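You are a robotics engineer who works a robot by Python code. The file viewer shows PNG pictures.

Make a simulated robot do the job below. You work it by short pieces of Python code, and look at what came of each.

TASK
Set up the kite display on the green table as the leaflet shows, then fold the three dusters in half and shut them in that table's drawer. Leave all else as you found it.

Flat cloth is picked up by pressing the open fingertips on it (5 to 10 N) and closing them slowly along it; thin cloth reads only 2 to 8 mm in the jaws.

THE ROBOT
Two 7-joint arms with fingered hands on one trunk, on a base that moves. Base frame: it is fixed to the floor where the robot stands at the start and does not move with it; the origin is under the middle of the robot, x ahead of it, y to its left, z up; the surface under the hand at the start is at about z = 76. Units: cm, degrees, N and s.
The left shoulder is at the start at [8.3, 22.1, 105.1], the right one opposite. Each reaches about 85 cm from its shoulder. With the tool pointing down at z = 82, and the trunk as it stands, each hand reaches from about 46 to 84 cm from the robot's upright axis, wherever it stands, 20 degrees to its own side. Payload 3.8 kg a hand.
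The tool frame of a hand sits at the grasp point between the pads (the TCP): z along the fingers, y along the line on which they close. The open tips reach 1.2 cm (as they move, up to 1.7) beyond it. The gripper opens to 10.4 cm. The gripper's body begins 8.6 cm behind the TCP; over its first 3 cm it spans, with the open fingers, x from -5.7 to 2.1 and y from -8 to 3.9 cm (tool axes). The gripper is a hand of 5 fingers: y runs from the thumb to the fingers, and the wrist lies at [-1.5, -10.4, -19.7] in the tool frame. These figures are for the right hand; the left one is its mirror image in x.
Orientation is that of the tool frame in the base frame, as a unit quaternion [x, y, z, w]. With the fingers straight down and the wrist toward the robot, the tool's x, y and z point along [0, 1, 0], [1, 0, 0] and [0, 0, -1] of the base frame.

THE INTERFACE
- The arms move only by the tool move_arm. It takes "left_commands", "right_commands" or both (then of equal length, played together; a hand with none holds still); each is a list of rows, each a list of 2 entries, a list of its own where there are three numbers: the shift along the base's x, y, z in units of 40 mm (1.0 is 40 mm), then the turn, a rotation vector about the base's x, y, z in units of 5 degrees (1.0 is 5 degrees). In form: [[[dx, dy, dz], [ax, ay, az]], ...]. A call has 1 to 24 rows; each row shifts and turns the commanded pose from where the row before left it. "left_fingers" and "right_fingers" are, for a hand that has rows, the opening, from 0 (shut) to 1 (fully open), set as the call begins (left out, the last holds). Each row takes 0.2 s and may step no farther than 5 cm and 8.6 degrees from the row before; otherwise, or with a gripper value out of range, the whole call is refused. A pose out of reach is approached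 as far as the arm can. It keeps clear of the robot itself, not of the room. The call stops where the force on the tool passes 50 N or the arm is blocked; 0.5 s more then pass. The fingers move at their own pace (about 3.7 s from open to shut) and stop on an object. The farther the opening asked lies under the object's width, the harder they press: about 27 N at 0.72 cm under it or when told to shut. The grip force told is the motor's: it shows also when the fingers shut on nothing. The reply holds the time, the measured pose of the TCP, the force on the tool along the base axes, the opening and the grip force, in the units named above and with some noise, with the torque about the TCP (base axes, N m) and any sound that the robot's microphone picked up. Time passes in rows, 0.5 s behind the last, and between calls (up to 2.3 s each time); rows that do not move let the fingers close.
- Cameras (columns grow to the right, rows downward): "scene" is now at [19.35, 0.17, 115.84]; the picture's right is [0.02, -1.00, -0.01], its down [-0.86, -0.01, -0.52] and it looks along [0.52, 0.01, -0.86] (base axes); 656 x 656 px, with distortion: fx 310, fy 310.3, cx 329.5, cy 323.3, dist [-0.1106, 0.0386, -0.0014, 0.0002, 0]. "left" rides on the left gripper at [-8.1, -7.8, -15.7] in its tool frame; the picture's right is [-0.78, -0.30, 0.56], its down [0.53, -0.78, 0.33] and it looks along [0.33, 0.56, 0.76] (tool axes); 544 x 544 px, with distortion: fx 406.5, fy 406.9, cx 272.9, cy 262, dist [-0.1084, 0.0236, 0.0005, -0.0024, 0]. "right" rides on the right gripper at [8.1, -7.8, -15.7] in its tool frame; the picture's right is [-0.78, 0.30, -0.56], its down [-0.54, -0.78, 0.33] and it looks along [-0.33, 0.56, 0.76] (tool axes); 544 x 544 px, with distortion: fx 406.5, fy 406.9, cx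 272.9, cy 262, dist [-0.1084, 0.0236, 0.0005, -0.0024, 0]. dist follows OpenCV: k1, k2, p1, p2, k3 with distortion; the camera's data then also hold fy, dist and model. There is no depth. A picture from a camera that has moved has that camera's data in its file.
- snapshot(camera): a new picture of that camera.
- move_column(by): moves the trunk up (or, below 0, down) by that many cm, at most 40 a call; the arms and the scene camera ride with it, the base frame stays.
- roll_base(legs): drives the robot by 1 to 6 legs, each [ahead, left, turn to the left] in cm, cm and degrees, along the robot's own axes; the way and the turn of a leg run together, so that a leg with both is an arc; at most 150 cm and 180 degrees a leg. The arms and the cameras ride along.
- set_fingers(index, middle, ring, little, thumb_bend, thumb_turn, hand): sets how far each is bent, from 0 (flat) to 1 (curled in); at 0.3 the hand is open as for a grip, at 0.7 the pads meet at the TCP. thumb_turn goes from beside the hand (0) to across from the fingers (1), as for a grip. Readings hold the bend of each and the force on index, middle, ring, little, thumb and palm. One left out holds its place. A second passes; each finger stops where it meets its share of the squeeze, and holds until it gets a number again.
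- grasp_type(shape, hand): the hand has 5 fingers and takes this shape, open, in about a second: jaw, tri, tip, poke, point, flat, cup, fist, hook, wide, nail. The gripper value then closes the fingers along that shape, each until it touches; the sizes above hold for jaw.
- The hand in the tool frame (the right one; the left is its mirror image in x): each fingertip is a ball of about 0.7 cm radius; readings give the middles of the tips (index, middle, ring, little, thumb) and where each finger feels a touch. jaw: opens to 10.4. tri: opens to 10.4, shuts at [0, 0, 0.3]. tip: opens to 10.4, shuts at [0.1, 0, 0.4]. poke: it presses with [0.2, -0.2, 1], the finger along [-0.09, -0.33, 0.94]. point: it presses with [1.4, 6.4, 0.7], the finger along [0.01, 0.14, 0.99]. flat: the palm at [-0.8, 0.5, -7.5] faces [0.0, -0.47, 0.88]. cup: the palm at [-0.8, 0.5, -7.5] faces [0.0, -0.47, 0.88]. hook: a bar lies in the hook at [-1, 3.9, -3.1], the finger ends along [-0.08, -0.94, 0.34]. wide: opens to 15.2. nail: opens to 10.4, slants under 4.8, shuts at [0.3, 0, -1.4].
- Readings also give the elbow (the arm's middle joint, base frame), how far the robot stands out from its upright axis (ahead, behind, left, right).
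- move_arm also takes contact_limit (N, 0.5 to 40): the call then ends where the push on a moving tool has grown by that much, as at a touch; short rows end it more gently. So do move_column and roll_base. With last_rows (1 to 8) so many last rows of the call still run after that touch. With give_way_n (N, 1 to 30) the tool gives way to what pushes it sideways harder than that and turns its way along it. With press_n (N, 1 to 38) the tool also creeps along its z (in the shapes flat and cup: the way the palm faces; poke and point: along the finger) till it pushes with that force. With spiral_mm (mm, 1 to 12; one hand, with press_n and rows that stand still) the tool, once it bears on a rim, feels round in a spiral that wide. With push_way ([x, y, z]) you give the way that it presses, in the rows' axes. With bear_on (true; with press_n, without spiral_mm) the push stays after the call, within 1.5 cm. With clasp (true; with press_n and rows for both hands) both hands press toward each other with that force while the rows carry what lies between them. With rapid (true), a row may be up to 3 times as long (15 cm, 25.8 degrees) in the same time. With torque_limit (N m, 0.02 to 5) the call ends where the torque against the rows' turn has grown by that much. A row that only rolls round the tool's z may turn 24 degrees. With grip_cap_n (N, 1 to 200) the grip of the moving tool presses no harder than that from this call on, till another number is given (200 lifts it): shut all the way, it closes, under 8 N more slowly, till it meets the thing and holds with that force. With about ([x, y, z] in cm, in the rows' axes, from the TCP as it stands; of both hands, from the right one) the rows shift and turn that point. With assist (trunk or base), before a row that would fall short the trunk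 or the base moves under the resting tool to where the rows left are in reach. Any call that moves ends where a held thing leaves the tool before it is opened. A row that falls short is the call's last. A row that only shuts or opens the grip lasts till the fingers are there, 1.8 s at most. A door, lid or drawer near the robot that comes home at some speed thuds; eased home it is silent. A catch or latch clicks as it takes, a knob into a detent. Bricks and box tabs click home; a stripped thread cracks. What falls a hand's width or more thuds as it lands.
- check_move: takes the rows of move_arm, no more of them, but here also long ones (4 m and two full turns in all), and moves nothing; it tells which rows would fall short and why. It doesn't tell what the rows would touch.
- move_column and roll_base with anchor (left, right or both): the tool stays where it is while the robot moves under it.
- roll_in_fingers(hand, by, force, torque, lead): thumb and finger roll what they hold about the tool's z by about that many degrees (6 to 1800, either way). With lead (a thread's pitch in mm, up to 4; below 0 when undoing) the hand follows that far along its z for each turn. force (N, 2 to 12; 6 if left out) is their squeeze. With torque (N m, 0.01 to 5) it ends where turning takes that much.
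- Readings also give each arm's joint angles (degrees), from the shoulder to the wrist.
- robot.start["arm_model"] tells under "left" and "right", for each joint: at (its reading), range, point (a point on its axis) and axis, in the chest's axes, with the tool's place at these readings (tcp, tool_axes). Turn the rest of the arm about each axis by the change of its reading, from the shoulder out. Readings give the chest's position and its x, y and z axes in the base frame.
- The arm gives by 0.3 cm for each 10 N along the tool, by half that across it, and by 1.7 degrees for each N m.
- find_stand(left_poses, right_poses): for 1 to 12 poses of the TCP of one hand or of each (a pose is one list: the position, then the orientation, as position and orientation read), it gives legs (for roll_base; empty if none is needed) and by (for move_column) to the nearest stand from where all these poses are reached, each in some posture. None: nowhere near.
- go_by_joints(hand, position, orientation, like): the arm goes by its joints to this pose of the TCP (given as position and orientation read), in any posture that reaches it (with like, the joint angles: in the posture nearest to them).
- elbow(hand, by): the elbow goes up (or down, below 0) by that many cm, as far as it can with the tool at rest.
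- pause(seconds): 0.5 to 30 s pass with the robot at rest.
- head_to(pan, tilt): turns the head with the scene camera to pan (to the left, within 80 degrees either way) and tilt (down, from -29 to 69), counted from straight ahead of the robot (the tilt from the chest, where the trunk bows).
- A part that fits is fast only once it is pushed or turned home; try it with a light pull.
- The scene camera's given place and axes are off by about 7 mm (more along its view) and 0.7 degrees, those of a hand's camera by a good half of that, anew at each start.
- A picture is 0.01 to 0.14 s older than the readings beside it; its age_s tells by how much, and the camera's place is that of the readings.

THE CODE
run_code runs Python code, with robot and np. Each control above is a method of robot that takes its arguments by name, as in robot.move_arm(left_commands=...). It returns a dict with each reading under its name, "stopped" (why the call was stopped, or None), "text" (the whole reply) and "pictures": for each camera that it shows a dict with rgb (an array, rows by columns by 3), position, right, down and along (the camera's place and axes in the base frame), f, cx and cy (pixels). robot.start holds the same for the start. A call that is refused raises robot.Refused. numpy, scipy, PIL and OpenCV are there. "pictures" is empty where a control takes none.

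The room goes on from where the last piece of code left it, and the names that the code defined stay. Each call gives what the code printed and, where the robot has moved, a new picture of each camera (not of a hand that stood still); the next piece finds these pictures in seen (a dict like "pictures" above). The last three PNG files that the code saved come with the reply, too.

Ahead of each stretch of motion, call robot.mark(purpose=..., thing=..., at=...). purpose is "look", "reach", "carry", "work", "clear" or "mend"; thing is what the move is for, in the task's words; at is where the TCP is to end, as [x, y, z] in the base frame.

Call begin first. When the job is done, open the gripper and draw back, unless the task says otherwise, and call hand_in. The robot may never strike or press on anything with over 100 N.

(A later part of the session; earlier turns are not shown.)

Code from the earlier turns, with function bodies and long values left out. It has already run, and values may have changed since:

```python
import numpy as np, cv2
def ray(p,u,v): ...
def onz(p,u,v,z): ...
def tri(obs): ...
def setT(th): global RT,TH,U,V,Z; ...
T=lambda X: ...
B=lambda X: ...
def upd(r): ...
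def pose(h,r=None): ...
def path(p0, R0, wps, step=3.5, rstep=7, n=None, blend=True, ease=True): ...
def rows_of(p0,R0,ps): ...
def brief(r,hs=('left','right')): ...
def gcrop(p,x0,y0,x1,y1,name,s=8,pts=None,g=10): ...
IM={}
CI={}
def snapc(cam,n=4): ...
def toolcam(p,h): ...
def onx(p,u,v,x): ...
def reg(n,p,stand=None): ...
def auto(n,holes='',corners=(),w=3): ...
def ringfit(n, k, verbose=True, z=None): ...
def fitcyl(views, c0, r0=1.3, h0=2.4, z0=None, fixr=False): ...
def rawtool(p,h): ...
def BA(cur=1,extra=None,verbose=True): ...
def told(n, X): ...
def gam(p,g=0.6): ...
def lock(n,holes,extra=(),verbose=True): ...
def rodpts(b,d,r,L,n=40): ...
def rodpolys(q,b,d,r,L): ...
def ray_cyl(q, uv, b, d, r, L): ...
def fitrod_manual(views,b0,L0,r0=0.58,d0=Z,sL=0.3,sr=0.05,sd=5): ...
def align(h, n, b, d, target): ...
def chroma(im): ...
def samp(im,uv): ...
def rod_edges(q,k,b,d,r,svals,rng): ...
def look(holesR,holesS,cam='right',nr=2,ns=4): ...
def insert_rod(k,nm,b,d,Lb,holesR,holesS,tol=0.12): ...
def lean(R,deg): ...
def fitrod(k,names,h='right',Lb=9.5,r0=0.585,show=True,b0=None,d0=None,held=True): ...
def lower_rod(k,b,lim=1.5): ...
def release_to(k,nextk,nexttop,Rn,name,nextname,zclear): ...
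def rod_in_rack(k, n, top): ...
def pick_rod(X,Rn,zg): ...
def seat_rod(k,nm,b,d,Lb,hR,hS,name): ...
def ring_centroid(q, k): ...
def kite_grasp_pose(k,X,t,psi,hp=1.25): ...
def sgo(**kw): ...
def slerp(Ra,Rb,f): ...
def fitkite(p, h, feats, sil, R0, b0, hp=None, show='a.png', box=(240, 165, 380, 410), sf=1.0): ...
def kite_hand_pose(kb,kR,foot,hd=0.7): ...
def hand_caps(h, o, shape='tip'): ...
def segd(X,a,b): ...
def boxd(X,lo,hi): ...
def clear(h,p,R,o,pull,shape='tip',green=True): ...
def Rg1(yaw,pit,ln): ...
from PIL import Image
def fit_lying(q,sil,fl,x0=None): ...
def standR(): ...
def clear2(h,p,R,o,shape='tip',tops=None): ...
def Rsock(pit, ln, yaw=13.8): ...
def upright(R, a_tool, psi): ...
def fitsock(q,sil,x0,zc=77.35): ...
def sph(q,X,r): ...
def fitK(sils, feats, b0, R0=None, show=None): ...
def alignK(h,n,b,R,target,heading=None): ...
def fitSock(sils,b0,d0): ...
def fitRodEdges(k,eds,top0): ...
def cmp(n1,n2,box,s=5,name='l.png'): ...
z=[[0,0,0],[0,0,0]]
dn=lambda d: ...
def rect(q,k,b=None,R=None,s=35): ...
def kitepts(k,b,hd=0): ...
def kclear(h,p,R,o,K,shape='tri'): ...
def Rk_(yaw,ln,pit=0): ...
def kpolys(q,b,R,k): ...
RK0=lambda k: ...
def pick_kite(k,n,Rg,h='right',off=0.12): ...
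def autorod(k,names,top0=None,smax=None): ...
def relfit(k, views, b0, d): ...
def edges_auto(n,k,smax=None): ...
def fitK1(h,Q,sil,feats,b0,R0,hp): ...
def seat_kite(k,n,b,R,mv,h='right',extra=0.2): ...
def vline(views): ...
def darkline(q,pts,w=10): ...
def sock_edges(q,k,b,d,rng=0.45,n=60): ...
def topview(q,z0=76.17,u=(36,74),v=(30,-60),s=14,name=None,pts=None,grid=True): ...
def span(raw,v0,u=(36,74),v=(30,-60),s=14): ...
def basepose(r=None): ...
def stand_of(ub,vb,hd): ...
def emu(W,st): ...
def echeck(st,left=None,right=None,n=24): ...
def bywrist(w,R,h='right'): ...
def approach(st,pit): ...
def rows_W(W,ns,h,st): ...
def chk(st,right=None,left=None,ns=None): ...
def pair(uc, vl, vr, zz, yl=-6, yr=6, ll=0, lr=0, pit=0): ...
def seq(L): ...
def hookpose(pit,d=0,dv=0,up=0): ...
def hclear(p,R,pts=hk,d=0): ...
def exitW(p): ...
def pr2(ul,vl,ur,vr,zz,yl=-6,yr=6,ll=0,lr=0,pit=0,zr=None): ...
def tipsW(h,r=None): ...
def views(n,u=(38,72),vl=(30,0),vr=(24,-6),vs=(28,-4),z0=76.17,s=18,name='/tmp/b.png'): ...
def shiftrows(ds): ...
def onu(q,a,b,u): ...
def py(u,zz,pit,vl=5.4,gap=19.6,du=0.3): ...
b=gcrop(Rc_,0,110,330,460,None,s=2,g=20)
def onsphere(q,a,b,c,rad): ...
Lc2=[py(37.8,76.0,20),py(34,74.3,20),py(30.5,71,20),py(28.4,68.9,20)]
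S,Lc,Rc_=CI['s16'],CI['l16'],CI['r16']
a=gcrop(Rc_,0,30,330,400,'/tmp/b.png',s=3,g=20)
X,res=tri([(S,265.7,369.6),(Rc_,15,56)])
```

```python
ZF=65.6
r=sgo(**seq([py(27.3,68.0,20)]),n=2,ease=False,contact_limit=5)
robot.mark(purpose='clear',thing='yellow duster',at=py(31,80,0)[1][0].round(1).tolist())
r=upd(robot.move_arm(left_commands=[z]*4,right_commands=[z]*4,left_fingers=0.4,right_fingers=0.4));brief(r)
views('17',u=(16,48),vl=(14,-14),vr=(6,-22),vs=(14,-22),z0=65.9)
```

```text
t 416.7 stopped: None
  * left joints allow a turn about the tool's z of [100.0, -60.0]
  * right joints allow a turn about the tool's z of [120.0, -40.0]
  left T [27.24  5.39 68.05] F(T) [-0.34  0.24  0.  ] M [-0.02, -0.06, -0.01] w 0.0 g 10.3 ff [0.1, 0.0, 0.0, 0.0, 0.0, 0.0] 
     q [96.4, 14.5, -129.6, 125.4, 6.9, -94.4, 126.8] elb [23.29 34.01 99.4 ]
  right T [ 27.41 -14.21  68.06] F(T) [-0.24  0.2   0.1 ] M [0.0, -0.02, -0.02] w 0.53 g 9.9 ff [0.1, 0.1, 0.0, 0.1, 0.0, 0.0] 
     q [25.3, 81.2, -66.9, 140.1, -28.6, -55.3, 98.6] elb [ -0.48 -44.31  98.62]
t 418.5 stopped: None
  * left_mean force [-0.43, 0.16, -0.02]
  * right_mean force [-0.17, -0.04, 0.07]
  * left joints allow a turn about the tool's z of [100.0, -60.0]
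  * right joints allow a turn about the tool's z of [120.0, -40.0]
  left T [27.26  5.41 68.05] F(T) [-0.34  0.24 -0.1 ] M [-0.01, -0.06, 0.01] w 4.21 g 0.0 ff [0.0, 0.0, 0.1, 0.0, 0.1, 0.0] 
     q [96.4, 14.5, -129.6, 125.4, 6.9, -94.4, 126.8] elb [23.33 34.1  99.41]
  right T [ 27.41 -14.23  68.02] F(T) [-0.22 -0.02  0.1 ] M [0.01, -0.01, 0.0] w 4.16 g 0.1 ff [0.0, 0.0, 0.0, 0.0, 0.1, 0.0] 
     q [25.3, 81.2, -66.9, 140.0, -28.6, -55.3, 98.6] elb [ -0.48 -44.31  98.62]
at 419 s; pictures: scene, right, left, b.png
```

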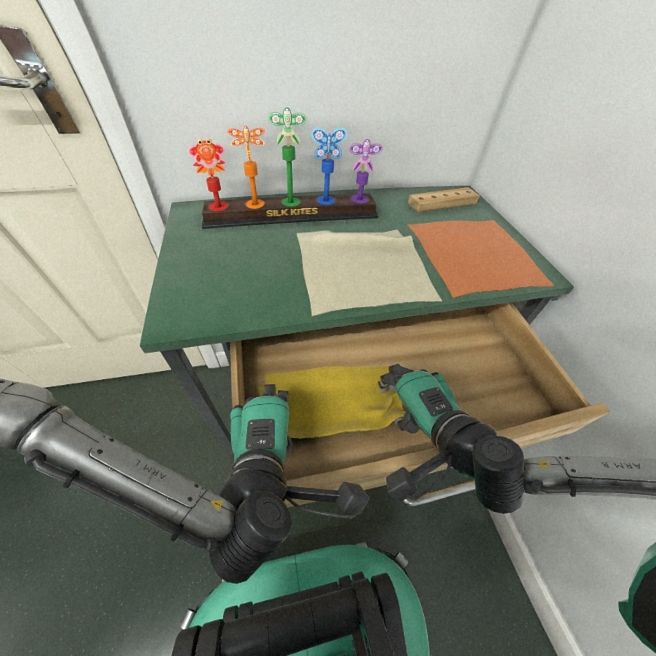

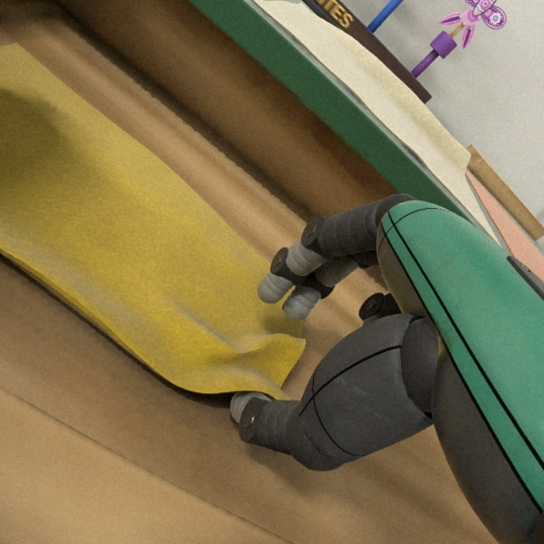

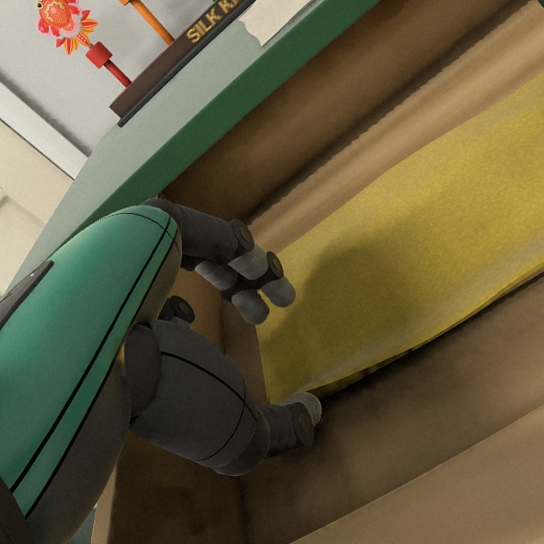

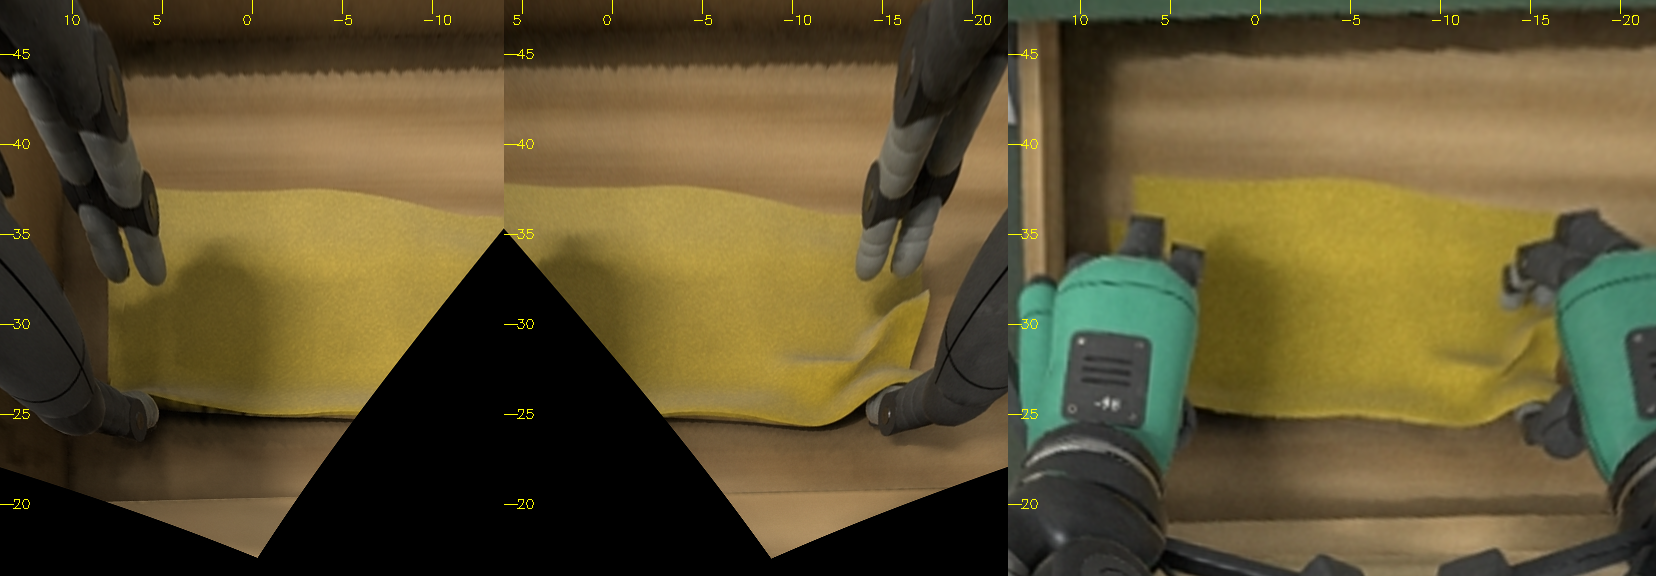

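```python
topview(CI['r7'],u=(38,72),v=(2,-34),s=20,name='/tmp/a.png');topview(CI['s17'],u=(38,72),v=(2,-58),s=18,name='/tmp/b.png')
Wh=dict(ul=54.05,vl=-4.9,ur=54.05,vr=-25.0)
def pw(u,zz,pit,vl,gap=19.9,du=0,yl=-6,yr=6,ll=0,lr=0): return pr2(u+du/2-0.02*(vl+10),vl,u-du/2-0.02*(vl-gap+10),vl-gap,zz,pit=pit,yl=yl,yr=yr,ll=ll,lr=lr)
E=[py(27.2,69.3,2),py(27.5,72.5,-8),py(32,79.5,-6,vl=2.5),pr2(46,-3.5,46,-23.5,82),pr2(**Wh,zz=80,pit=1.2),pr2(**Wh,zz=77.5,pit=1.2)]
for vl in (-19.5,-17,-12):
    Lw=[pr2(**Wh,zz=90),pw(45,90,8,(vl-4.9)/2),pw(38,88,12,vl),pw(37.3,78,15,vl),pw(37,75.3,20,vl),pw(33.5,73.5,20,vl),pw(27.3,68,20,vl),pw(27.2,69.3,2,vl),pw(27.5,72.5,-8,vl),pw(32,80,-6,vl)]
    Q=E+Lw
    c={h+'_commands':rows_of(*pose(h),[x[i] for x in Q]) for i,h in enumerate(('left','right'))}
    print(vl,' | '.join(l[:260] for l in robot.check_move(**c)['text'].split('\n') if 'fingertips' not in l))
print(robot.start['arm_model']['right']['range'])
```

```text
-19.5 every row is in reach
-17 every row is in reach
-12 every row is in reach
[[-66.0, 170.0], [-23.0, 147.0], [-147.0, 147.0], [2.0, 144.0], [-164.0, 164.0], [-115.0, 115.0], [-172.0, 172.0]]
at 419 s; pictures: scene, a.png, b.png
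```

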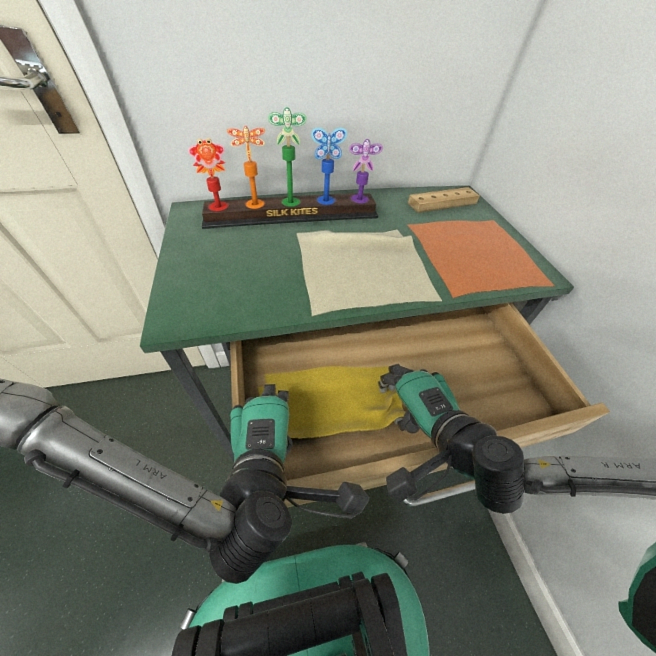

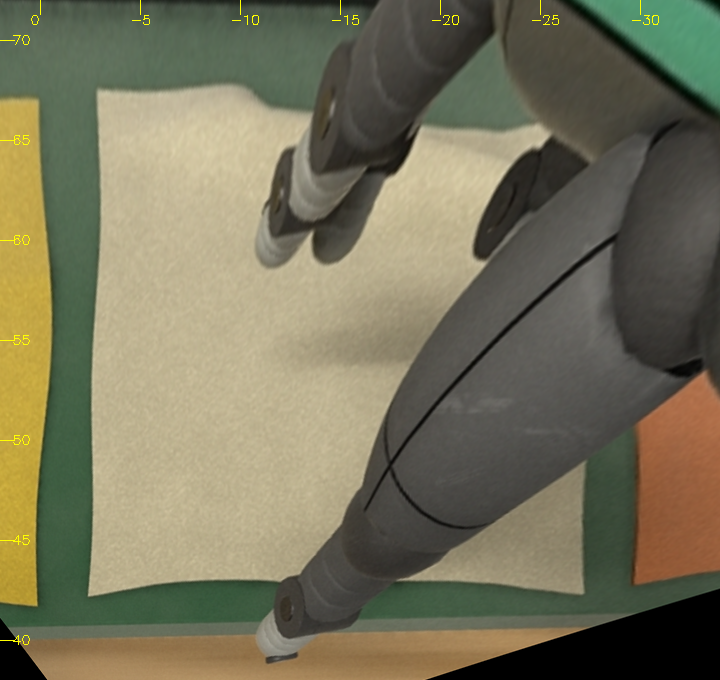

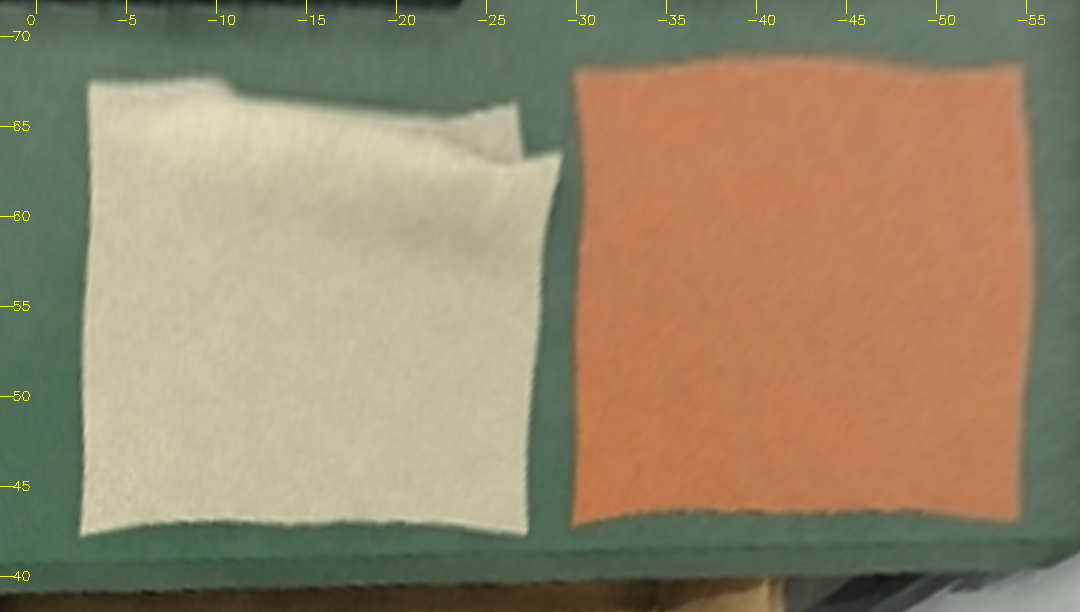

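```python
c={}
for i,h in enumerate(('left','right')):
    p,R=pose(h);a=py(27.2,68.6,18)[i]
    P=path(p,R,[a],n=5,ease=False)+path(*a,[x[i] for x in E[:3]],n=7,ease=False)
    c[h+'_commands']=rows_of(p,R,P)
t=robot.check_move(**c)['text'];print(t[:200])
if t.startswith('every'):
    r=upd(robot.move_arm(**c,left_fingers=0.72,right_fingers=0.72));brief(r)
    views('18',u=(16,48),vl=(14,-14),vr=(6,-22),vs=(14,-22),z0=65.9,name='/tmp/a.png')
    if not r['stopped']:
        robot.mark(purpose='reach',thing='white duster',at=E[-1][1][0].round(1).tolist())
        r=sgo(**seq(E[3:]),step=3.5)
        views('19',u=(38,72),vl=(2,-26),vr=(-4,-32),vs=(2,-32))
```

```text
every row is in reach
left fingertips at the last pose, as now bent (base frame): [[31.8, 13.9, 78.8], [31.2, 15.6, 78.8], [28.1, 16.4, 85.1], [27.7, 17.5, 85.8], [26.1, 13.2, 79.5]]
right fingertips 
t 421.3 stopped: None
  * left joints allow a turn about the tool's z of [230.0, -100.0]
  * right joints allow a turn about the tool's z of [110.0, -220.0]
  left T [32.    2.4  79.52] F(T) [-0.28  0.11 -0.2 ] M [0.0, -0.06, -0.01] w 7.42 g 0.1 ff [0.0, 0.1, 0.0, 0.1, 0.0, 0.1] 
     q [111.5, 20.7, -104.3, 117.2, 58.6, -78.0, 96.4] elb [ 23.25  36.64 107.9 ]
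  right T [ 32.16 -17.19  79.53] F(T) [-0.35 -0.08 -0.2 ] M [0.02, -0.04, -0.01] w 7.42 g 0.1 ff [0.0, 0.1, 0.0, 0.0, 0.0, 0.0] 
     q [52.3, 82.4, -46.7, 137.1, 55.4, -67.7, 51.6] elb [  2.37 -44.47 101.82]
t 423.6 stopped: None
  * left joints allow a turn about the tool's z of [70.0, -30.0]
  * right joints allow a turn about the tool's z of [130.0, -80.0]
  left T [53.99 -4.89 77.56] F(T) [-0.37  0.15 -0.3 ] M [0.01, -0.07, 0.0] w 7.42 g 0.1 ff [0.1, 0.0, 0.0, 0.0, 0.0, 0.0] 
     q [97.9, -4.6, -95.3, 55.1, 52.7, -62.2, 64.6] elb [ 23.93  23.67 101.7 ]
  right T [ 54.04 -24.95  77.48] F(T) [-0.19  0.07 -0.1 ] M [0.01, -0.02, 0.0] w 7.42 g 0.1 ff [0.0, 0.0, 0.1, 0.0, 0.0, 0.0] 
     q [65.8, 55.4, -49.5, 86.1, 56.8, -58.9, 19.2] elb [ 12.41 -38.31  95.3 ]
at 424 s; pictures: scene, right, left, a.png, b.png
```

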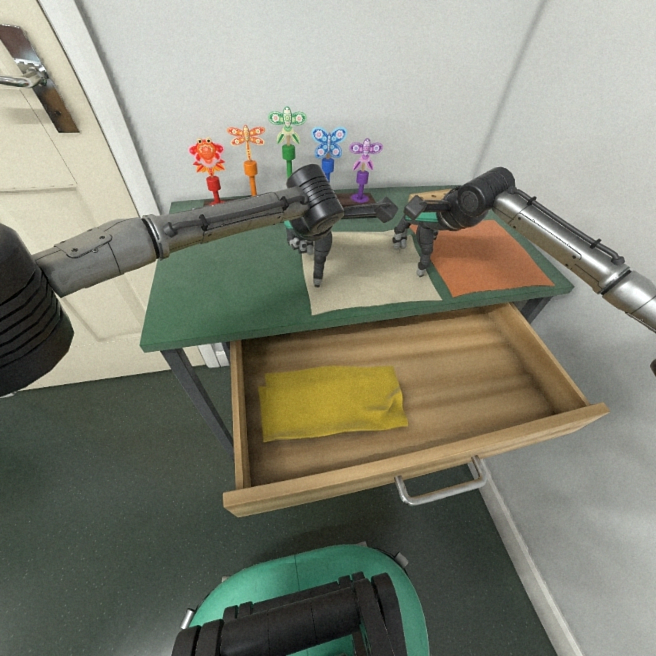

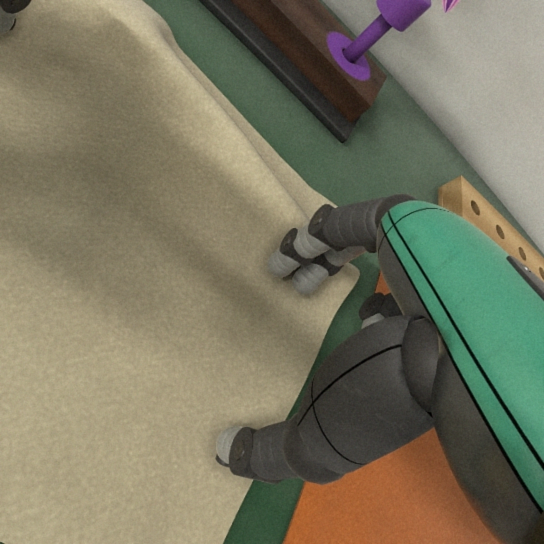

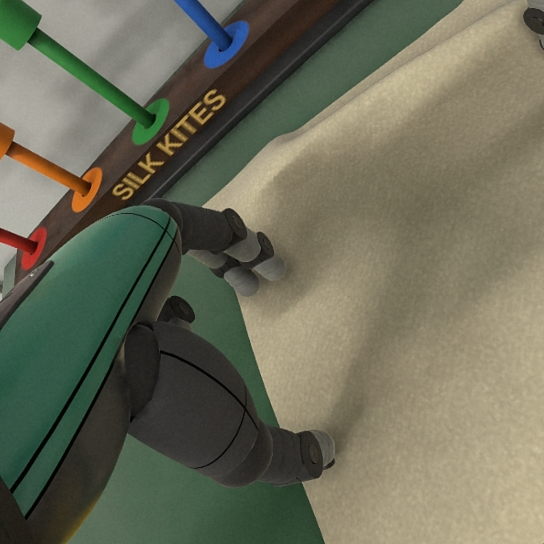

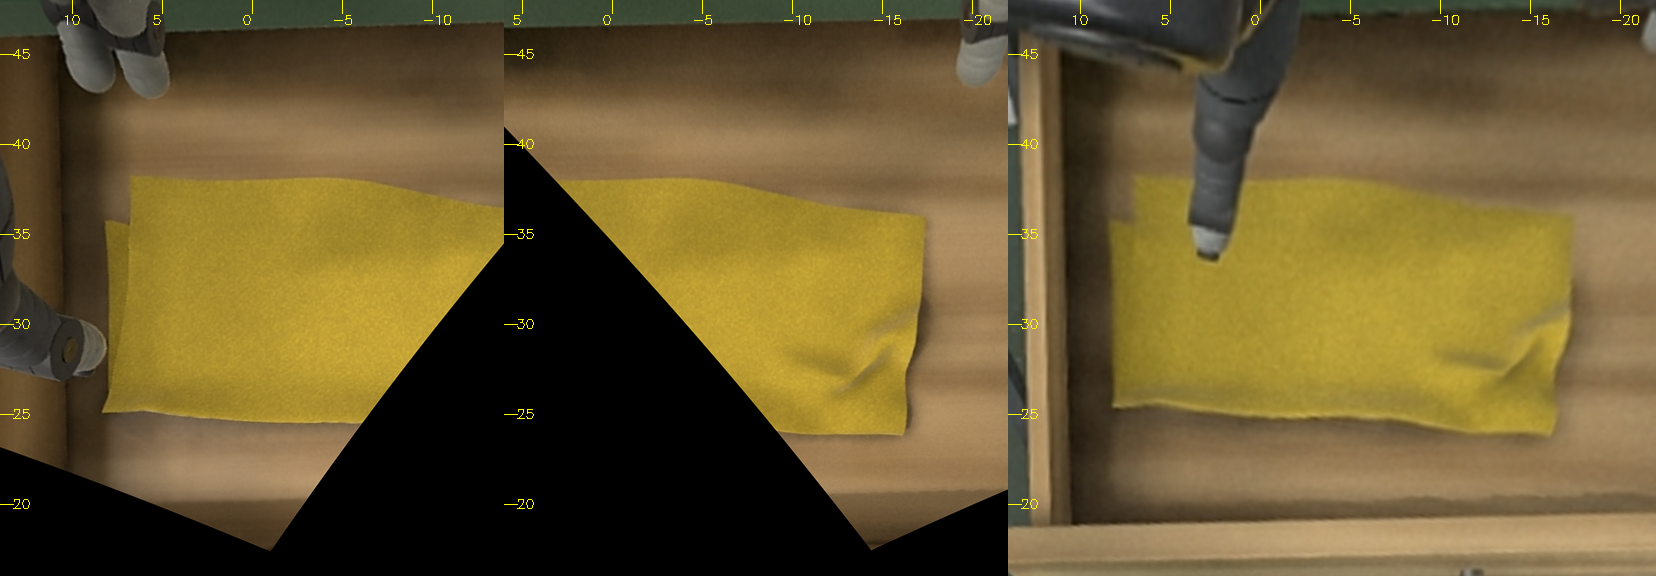

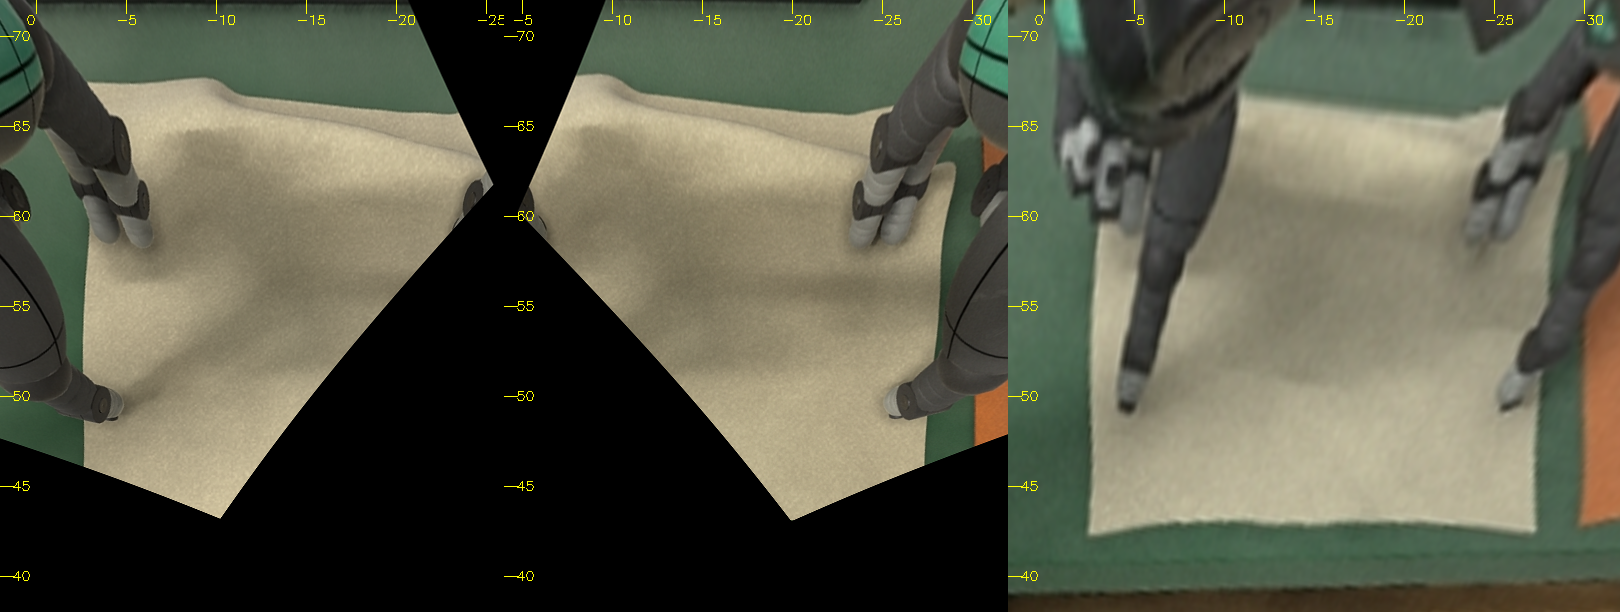

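```python
robot.mark(purpose='work',thing='white duster',at=B([54.6,-25,77.1]).round(1).tolist())
rows=shiftrows([U*0.55])+[z]*3
r=upd(robot.move_arm(left_commands=rows,right_commands=rows,press_n=7));brief(r)
if abs(r['left_ft_force'][2]-7)<3 and abs(r['right_ft_force'][2]-7)<3:
    r=upd(robot.move_arm(left_commands=[z]*6,right_commands=[z]*6,press_n=7,left_fingers=0,right_fingers=0,grip_cap_n=12));brief(r);print(r['left_fingertips'],r['right_fingertips'])
views('20',u=(38,72),vl=(2,-26),vr=(-4,-32),vs=(2,-32))
a=gcrop(CI['l20'],200,260,380,440,None,s=4,g=20);b=gcrop(CI['r20'],170,260,350,440,None,s=4,g=20);Image.fromarray(np.hstack([a,b])).save('/tmp/a.png')
```

```text
t 424.9 stopped: None
  * left_mean force [0.32, 0.01, 5.21]
  * right_mean force [-0.6, -0.29, 5.12]
  * left joints allow a turn about the tool's z of [60.0, -30.0]
  * right joints allow a turn about the tool's z of [120.0, -70.0]
  left T [54.52 -4.86 77.03] F(T) [ 0.58 -0.44  7.8 ] M [-0.1, 0.28, 0.01] w 7.38 g 0.2 ff [0.0, 0.0, 0.0, 0.1, 0.1, 0.0] 
     q [97.1, -6.1, -95.0, 51.5, 53.2, -61.1, 62.7] elb [ 23.78  22.98 101.3 ]
  right T [ 54.59 -24.91  77.2 ] F(T) [ 0.21 -0.3   6.9 ] M [-0.12, 0.26, 0.01] w 7.76 g 0.5 ff [0.0, 0.0, 0.0, 0.0, 0.1, 0.1] 
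     q [66.2, 54.2, -49.7, 84.2, 56.4, -58.5, 18.5] elb [ 12.91 -37.87  95.11]
t 428.1 stopped: stopped in row 1 (left hand): the held thing left the tool; the commanded pose is now the measured one
  * left joints allow a turn about the tool's z of [60.0, -30.0]
  * right joints allow a turn about the tool's z of [120.0, -70.0]
  * stopped in row 1 (left hand) the held thing left the tool; the commanded pose is now the measured one
  left T [54.5  -4.91 77.1 ] F(T) [ 0.85 -0.01  1.5 ] M [0.01, -0.08, 0.02] w 2.34 g 0.0 ff [0.0, 0.1, 0.0, 0.0, 0.1, 0.0] 
     q [97.2, -5.8, -94.9, 52.2, 52.9, -61.4, 63.0] elb [ 23.82  23.07 101.3 ]
  right T [ 54.94 -24.96  77.18] F(T) [0.37 0.39 2.1 ] M [0.05, -0.05, 0.0] w 0.91 g 12.8 ff [0.0, 0.0, 0.1, 0.0, 0.1, 0.1] 
     q [65.7, 54.4, -49.4, 84.5, 55.9, -57.3, 18.9] elb [ 12.81 -37.93  94.99]
[[-0.93, 1.62, 0.36], [0.91, 0.75, 0.34], [2.54, -0.77, -5.63], [3.63, -0.83, -6.19], [0.01, -3.07, 0.32]] [[0.91, 1.02, 0.5], [-0.91, 0.93, 0.33], [-2.46, -0.39, -6.58], [-3.71, -0.56, -7.02], [0.07, -0.45, 0.03]]
at 428 s; pictures: scene, right, left, b.png, a.png
```

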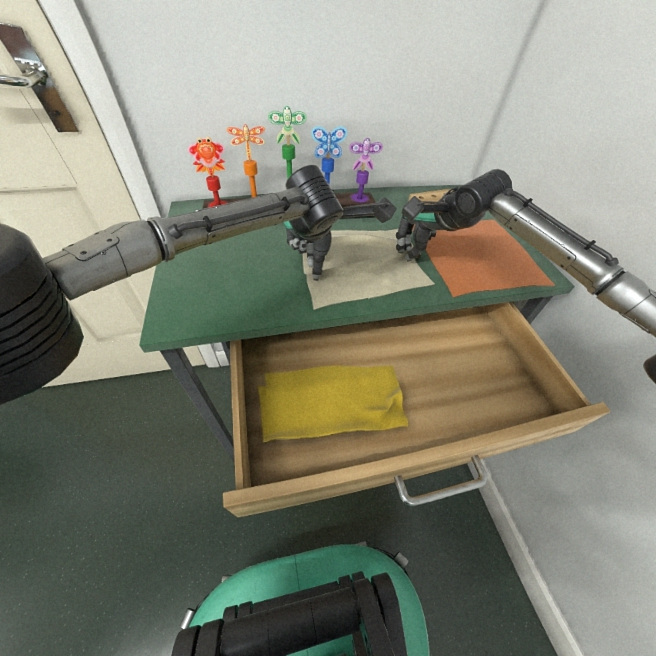

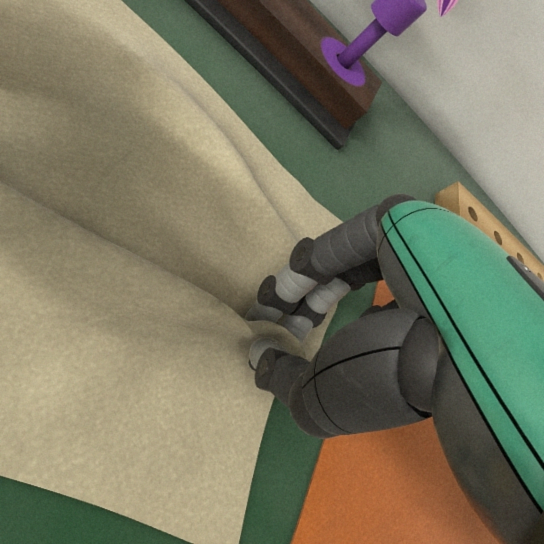

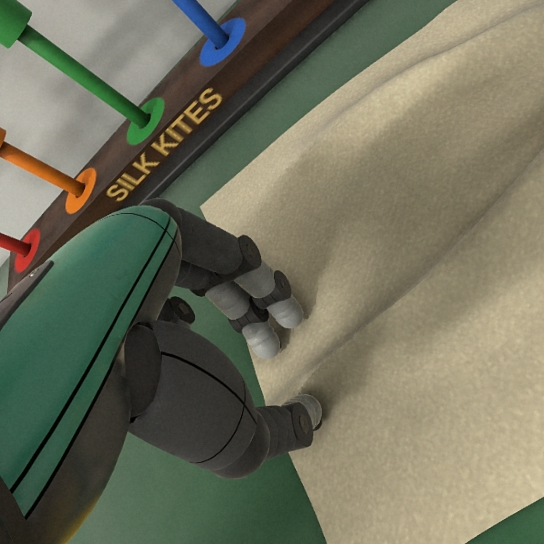

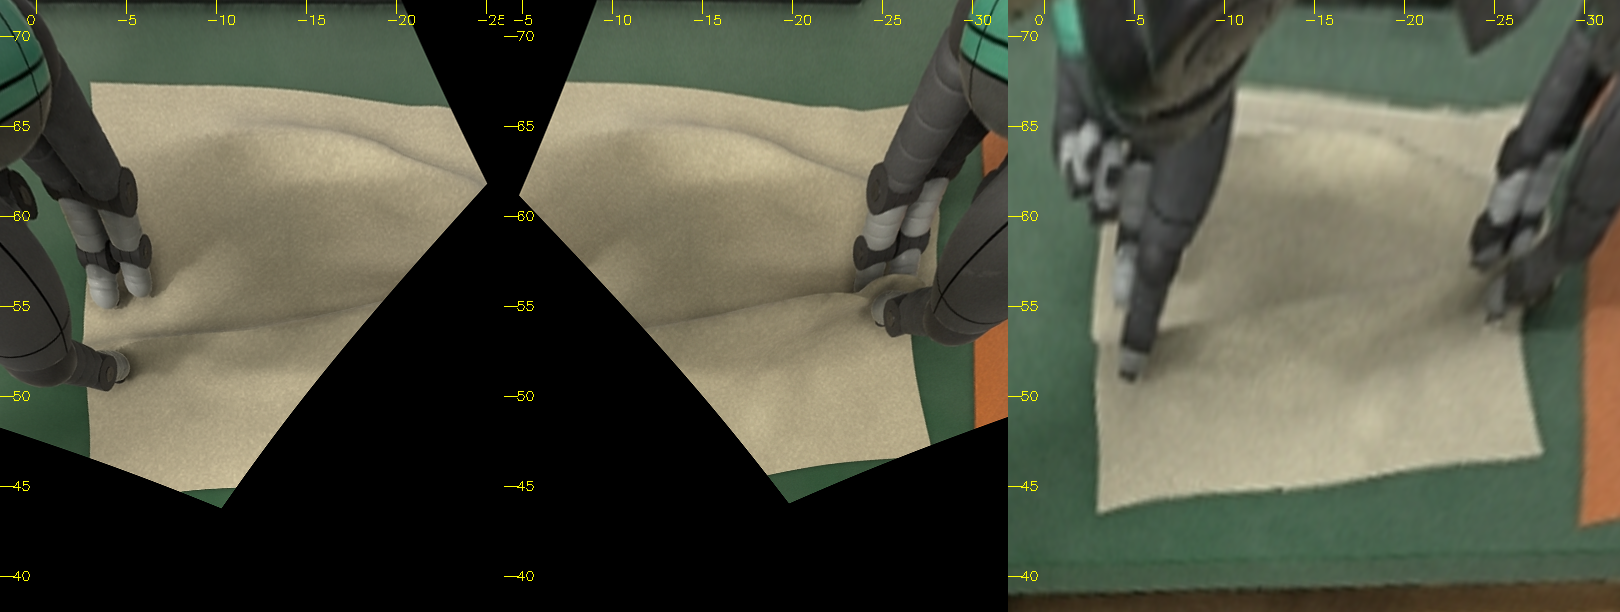

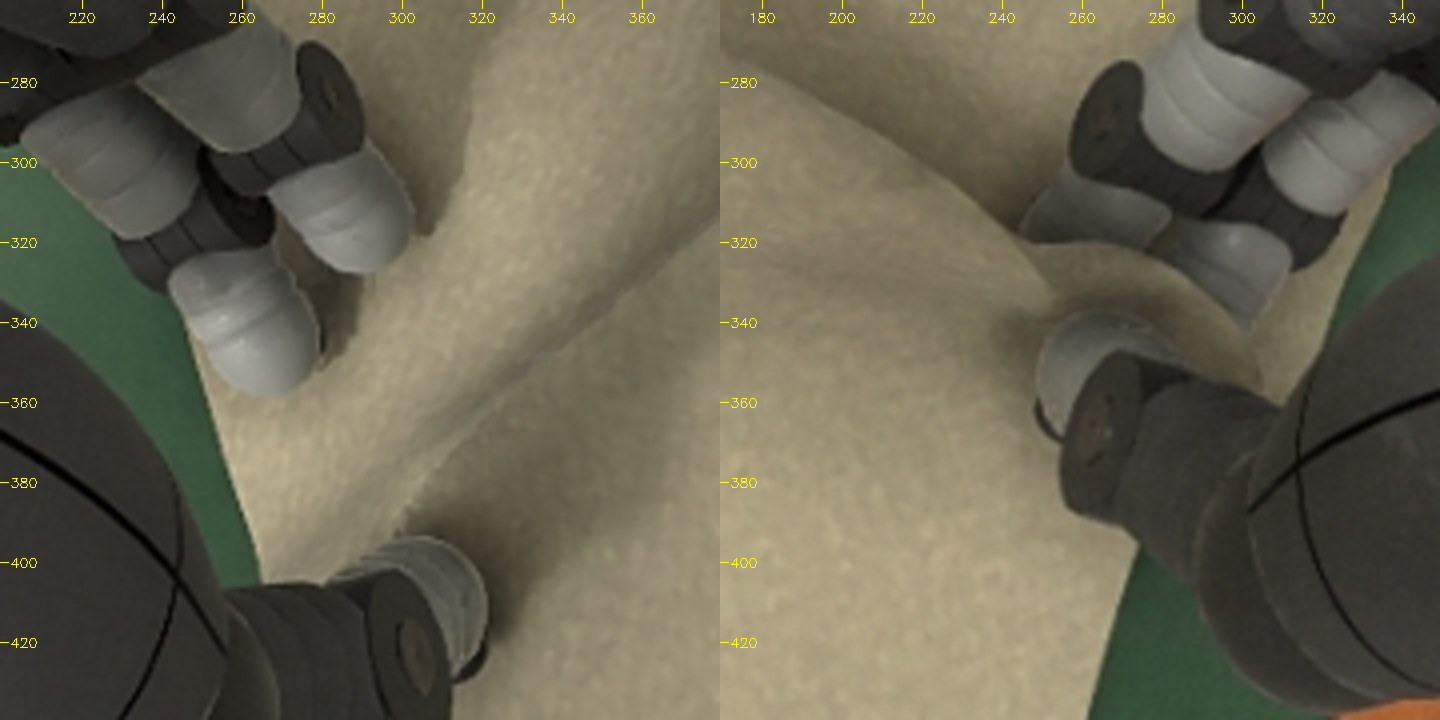

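```python
for n in ('s8','s12','s11','s19','s20'):
    st=IM[n]['p']['st']
    for h in ('left','right'):
        p,R=pose(h,st);tp=np.array(st[h+'_fingertips'])[[0,1,4]];W_=p+tp@R.T
        print(n,h,'w',st[h+'_gripper_width'],'pitch',np.degrees(np.arcsin(R[2,1])).round(2),'roll',np.degrees(np.arcsin(R[2,0])).round(2),'tool z',tp[:,2],'world z',W_[:,2].round(2),'M_V',round(np.array(st[h+'_moment'])@V,2),'Fz',st[h+'_ft_force'][2])
a=gcrop(CI['r19'],200,230,340,500,None,s=4,g=20);b=gcrop(CI['r8'],200,230,340,500,None,s=4,g=20);c=gcrop(CI['r11'],190,210,340,510,None,s=4,g=20)[:1080];Image.fromarray(np.hstack([b,a,c])).save('/tmp/a.png')
```

```text
s8 left w 5.15 pitch -0.02 roll -0.16 tool z [0.36 0.37 0.29] world z [77.55 77.54 77.62] M_V -0.07 Fz -0.2
s8 right w 5.15 pitch -0.08 roll -0.31 tool z [0.4  0.39 0.29] world z [77.51 77.53 77.63] M_V -0.04 Fz 0.0
s12 left w 5.65 pitch 0.14 roll -0.18 tool z [0.47 0.34 0.27] world z [76.64 76.77 76.82] M_V -0.01 Fz 7.7
s12 right w 5.67 pitch 0.43 roll -0.28 tool z [0.35 0.4  0.27] world z [76.84 76.8  76.87] M_V -0.11 Fz 8.3
s11 left w 9.9 pitch 0.96 roll -0.14 tool z [0.33 0.43 0.15] world z [76.77 76.67 76.75] M_V -0.43 Fz 6.3
s11 right w 9.7 pitch 1.06 roll 0.23 tool z [0.3  0.36 0.07] world z [76.9  76.84 76.91] M_V -0.44 Fz 7.2
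s19 left w 7.42 pitch 1.19 roll 0.32 tool z [0.42 0.39 0.27] world z [77.23 77.27 77.19] M_V -0.07 Fz -0.3
s19 right w 7.42 pitch 0.79 roll -0.2 tool z [0.42 0.37 0.32] world z [77.12 77.17 77.1 ] M_V -0.02 Fz -0.1
s20 left w 2.34 pitch 0.85 roll 0.21 tool z [0.36 0.34 0.32] world z [76.76 76.77 76.73] M_V -0.08 Fz 1.5
s20 right w 0.91 pitch 2.06 roll -0.11 tool z [0.5  0.33 0.03] world z [76.72 76.89 77.13] M_V -0.06 Fz 2.1
at 428 s; pictures: a.png
```

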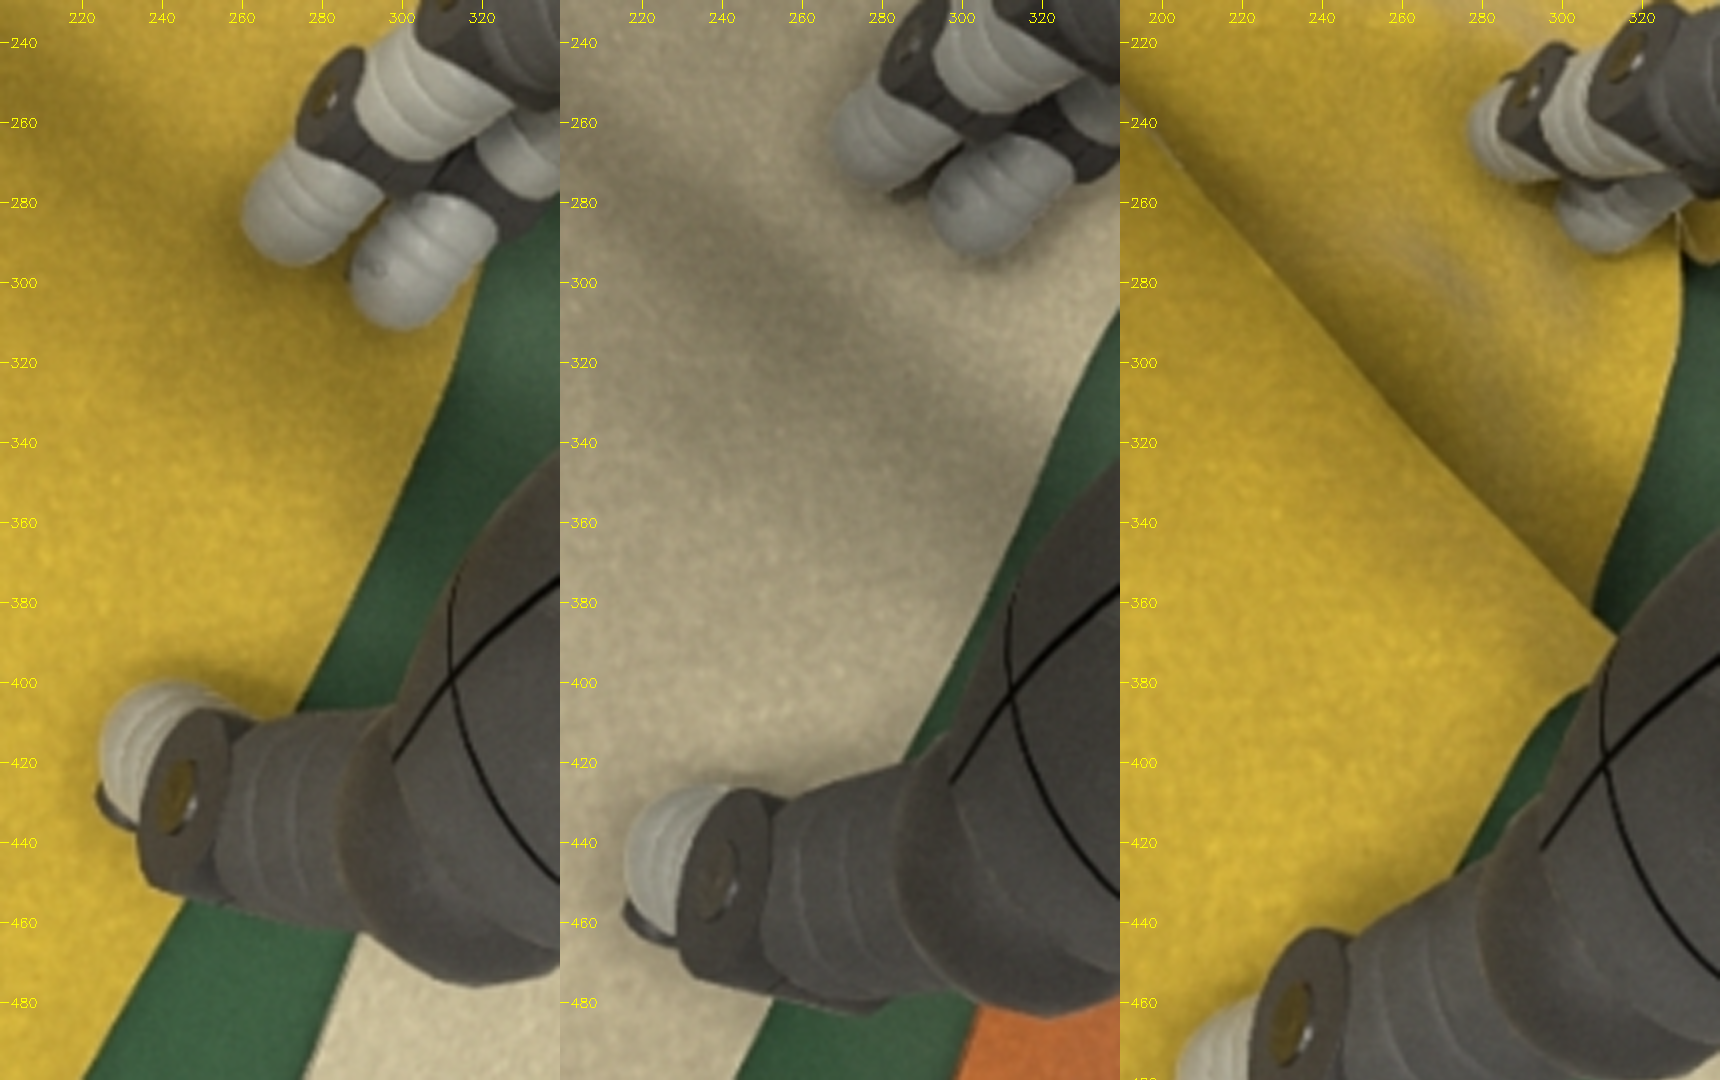

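```python
A=pr2(55.5,-5.0,56.8,-24.7,77.35,pit=0.1)
robot.mark(purpose='mend',thing='white duster',at=A[1][0].round(1).tolist())
c={}
for h,a in (('left',A[0]),('right',A[1])):
    p,R=pose(h);u1=(p+Z*0.8,R)
    P=[u1,u1]+path(*u1,[(a[0]+Z*0.6,a[1])],n=5,ease=False)+[a]
    c[h+'_commands']=rows_of(p,R,P)
r=upd(robot.move_arm(**c,left_fingers=0.68,right_fingers=0.42));brief(r)
M0={h:np.array(r[h+'_moment']) for h in('left','right')};F0={h:np.array(r[h+'_ft_force']) for h in('left','right')}
def balance(r):
    out={}
    for h in('left','right'):
        p,R=pose(h,r);M=np.array(r[h+'_moment'])-M0[h];F=np.array(r[h+'_ft_force'])-F0[h]
        Fy=F@R[:,1]
        yc=-100*(M@R[:,0]+0.01*Fy*1.0)/max(F[2],1e-3);half=r[h+'_gripper_width']/2+0.7
        out[h]=yc/half;print(h,'Fz',F[2].round(1),'centre of push (-1 thumb..+1 fingers)',round(yc/half,2),'pitch',np.degrees(np.arcsin(R[2,1])).round(2))
    return out
r=upd(robot.move_arm(left_commands=[z]*4,right_commands=[z]*4,press_n=7));brief(r);balance(r)
print(T(tipsW('left'))[[0,1,4]].round(2),T(tipsW('right'))[[0,1,4]].round(2))
views('21',u=(38,72),vl=(2,-26),vr=(-4,-32),vs=(2,-32))
```

```text
t 430.2 stopped: None
  * left joints allow a turn about the tool's z of [50.0, -20.0]
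  * right joints allow a turn about the tool's z of [110.0, -60.0]
  left T [55.38 -4.96 77.2 ] F(T) [-0.78  0.2   0.  ] M [0.02, -0.12, 0.02] w 6.97 g 0.0 ff [0.1, 0.0, 0.0, 0.0, 0.0, 0.1] 
     q [96.7, -8.2, -93.4, 46.7, 54.3, -60.7, 59.4] elb [ 23.57  21.9  101.21]
  right T [ 56.81 -24.6   77.26] F(T) [0.  0.  1.6] M [0.05, -0.06, 0.0] w 4.33 g 0.0 ff [0.1, 0.0, 0.0, 0.0, 0.1, 0.1] 
     q [69.3, 49.3, -49.7, 77.0, 56.8, -59.7, 15.0] elb [ 14.91 -36.07  94.9 ]
t 431.5 stopped: None
  * left_mean force [-0.73, 0.58, 5.3]
  * right_mean force [0.11, -0.07, 5.07]
  * left joints allow a turn about the tool's z of [50.0, -20.0]
  * right joints allow a turn about the tool's z of [110.0, -60.0]
  left T [55.43 -4.91 77.05] F(T) [-0.23  1.06  8.5 ] M [0.09, -0.04, 0.06] w 7.31 g 2.0 ff [0.0, 0.0, 0.0, 0.0, 0.1, 0.0] 
     q [96.4, -8.5, -93.5, 45.9, 54.0, -60.3, 59.3] elb [ 23.48  21.7  101.09]
  right T [ 56.76 -24.61  77.22] F(T) [ 0.15 -0.17  6.5 ] M [-0.03, 0.05, 0.0] w 4.46 g 0.0 ff [0.1, 0.0, 0.1, 0.1, 0.0, 0.0] 
     q [69.1, 49.2, -49.7, 76.8, 56.6, -59.4, 15.0] elb [ 14.92 -36.08  94.81]
left Fz 8.5 centre of push (-1 thumb..+1 fingers) -0.17 pitch 0.25
right Fz 4.9 centre of push (-1 thumb..+1 fingers) -0.95 pitch 0.14
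[[59.64 -6.16 76.61]
 [59.73 -4.36 76.62]
 [51.23 -4.59 76.75]] [[ 59.37 -23.35  76.97]
 [ 59.73 -25.16  76.81]
 [ 53.92 -24.96  76.95]]
at 432 s; pictures: scene, right, left, b.png
```

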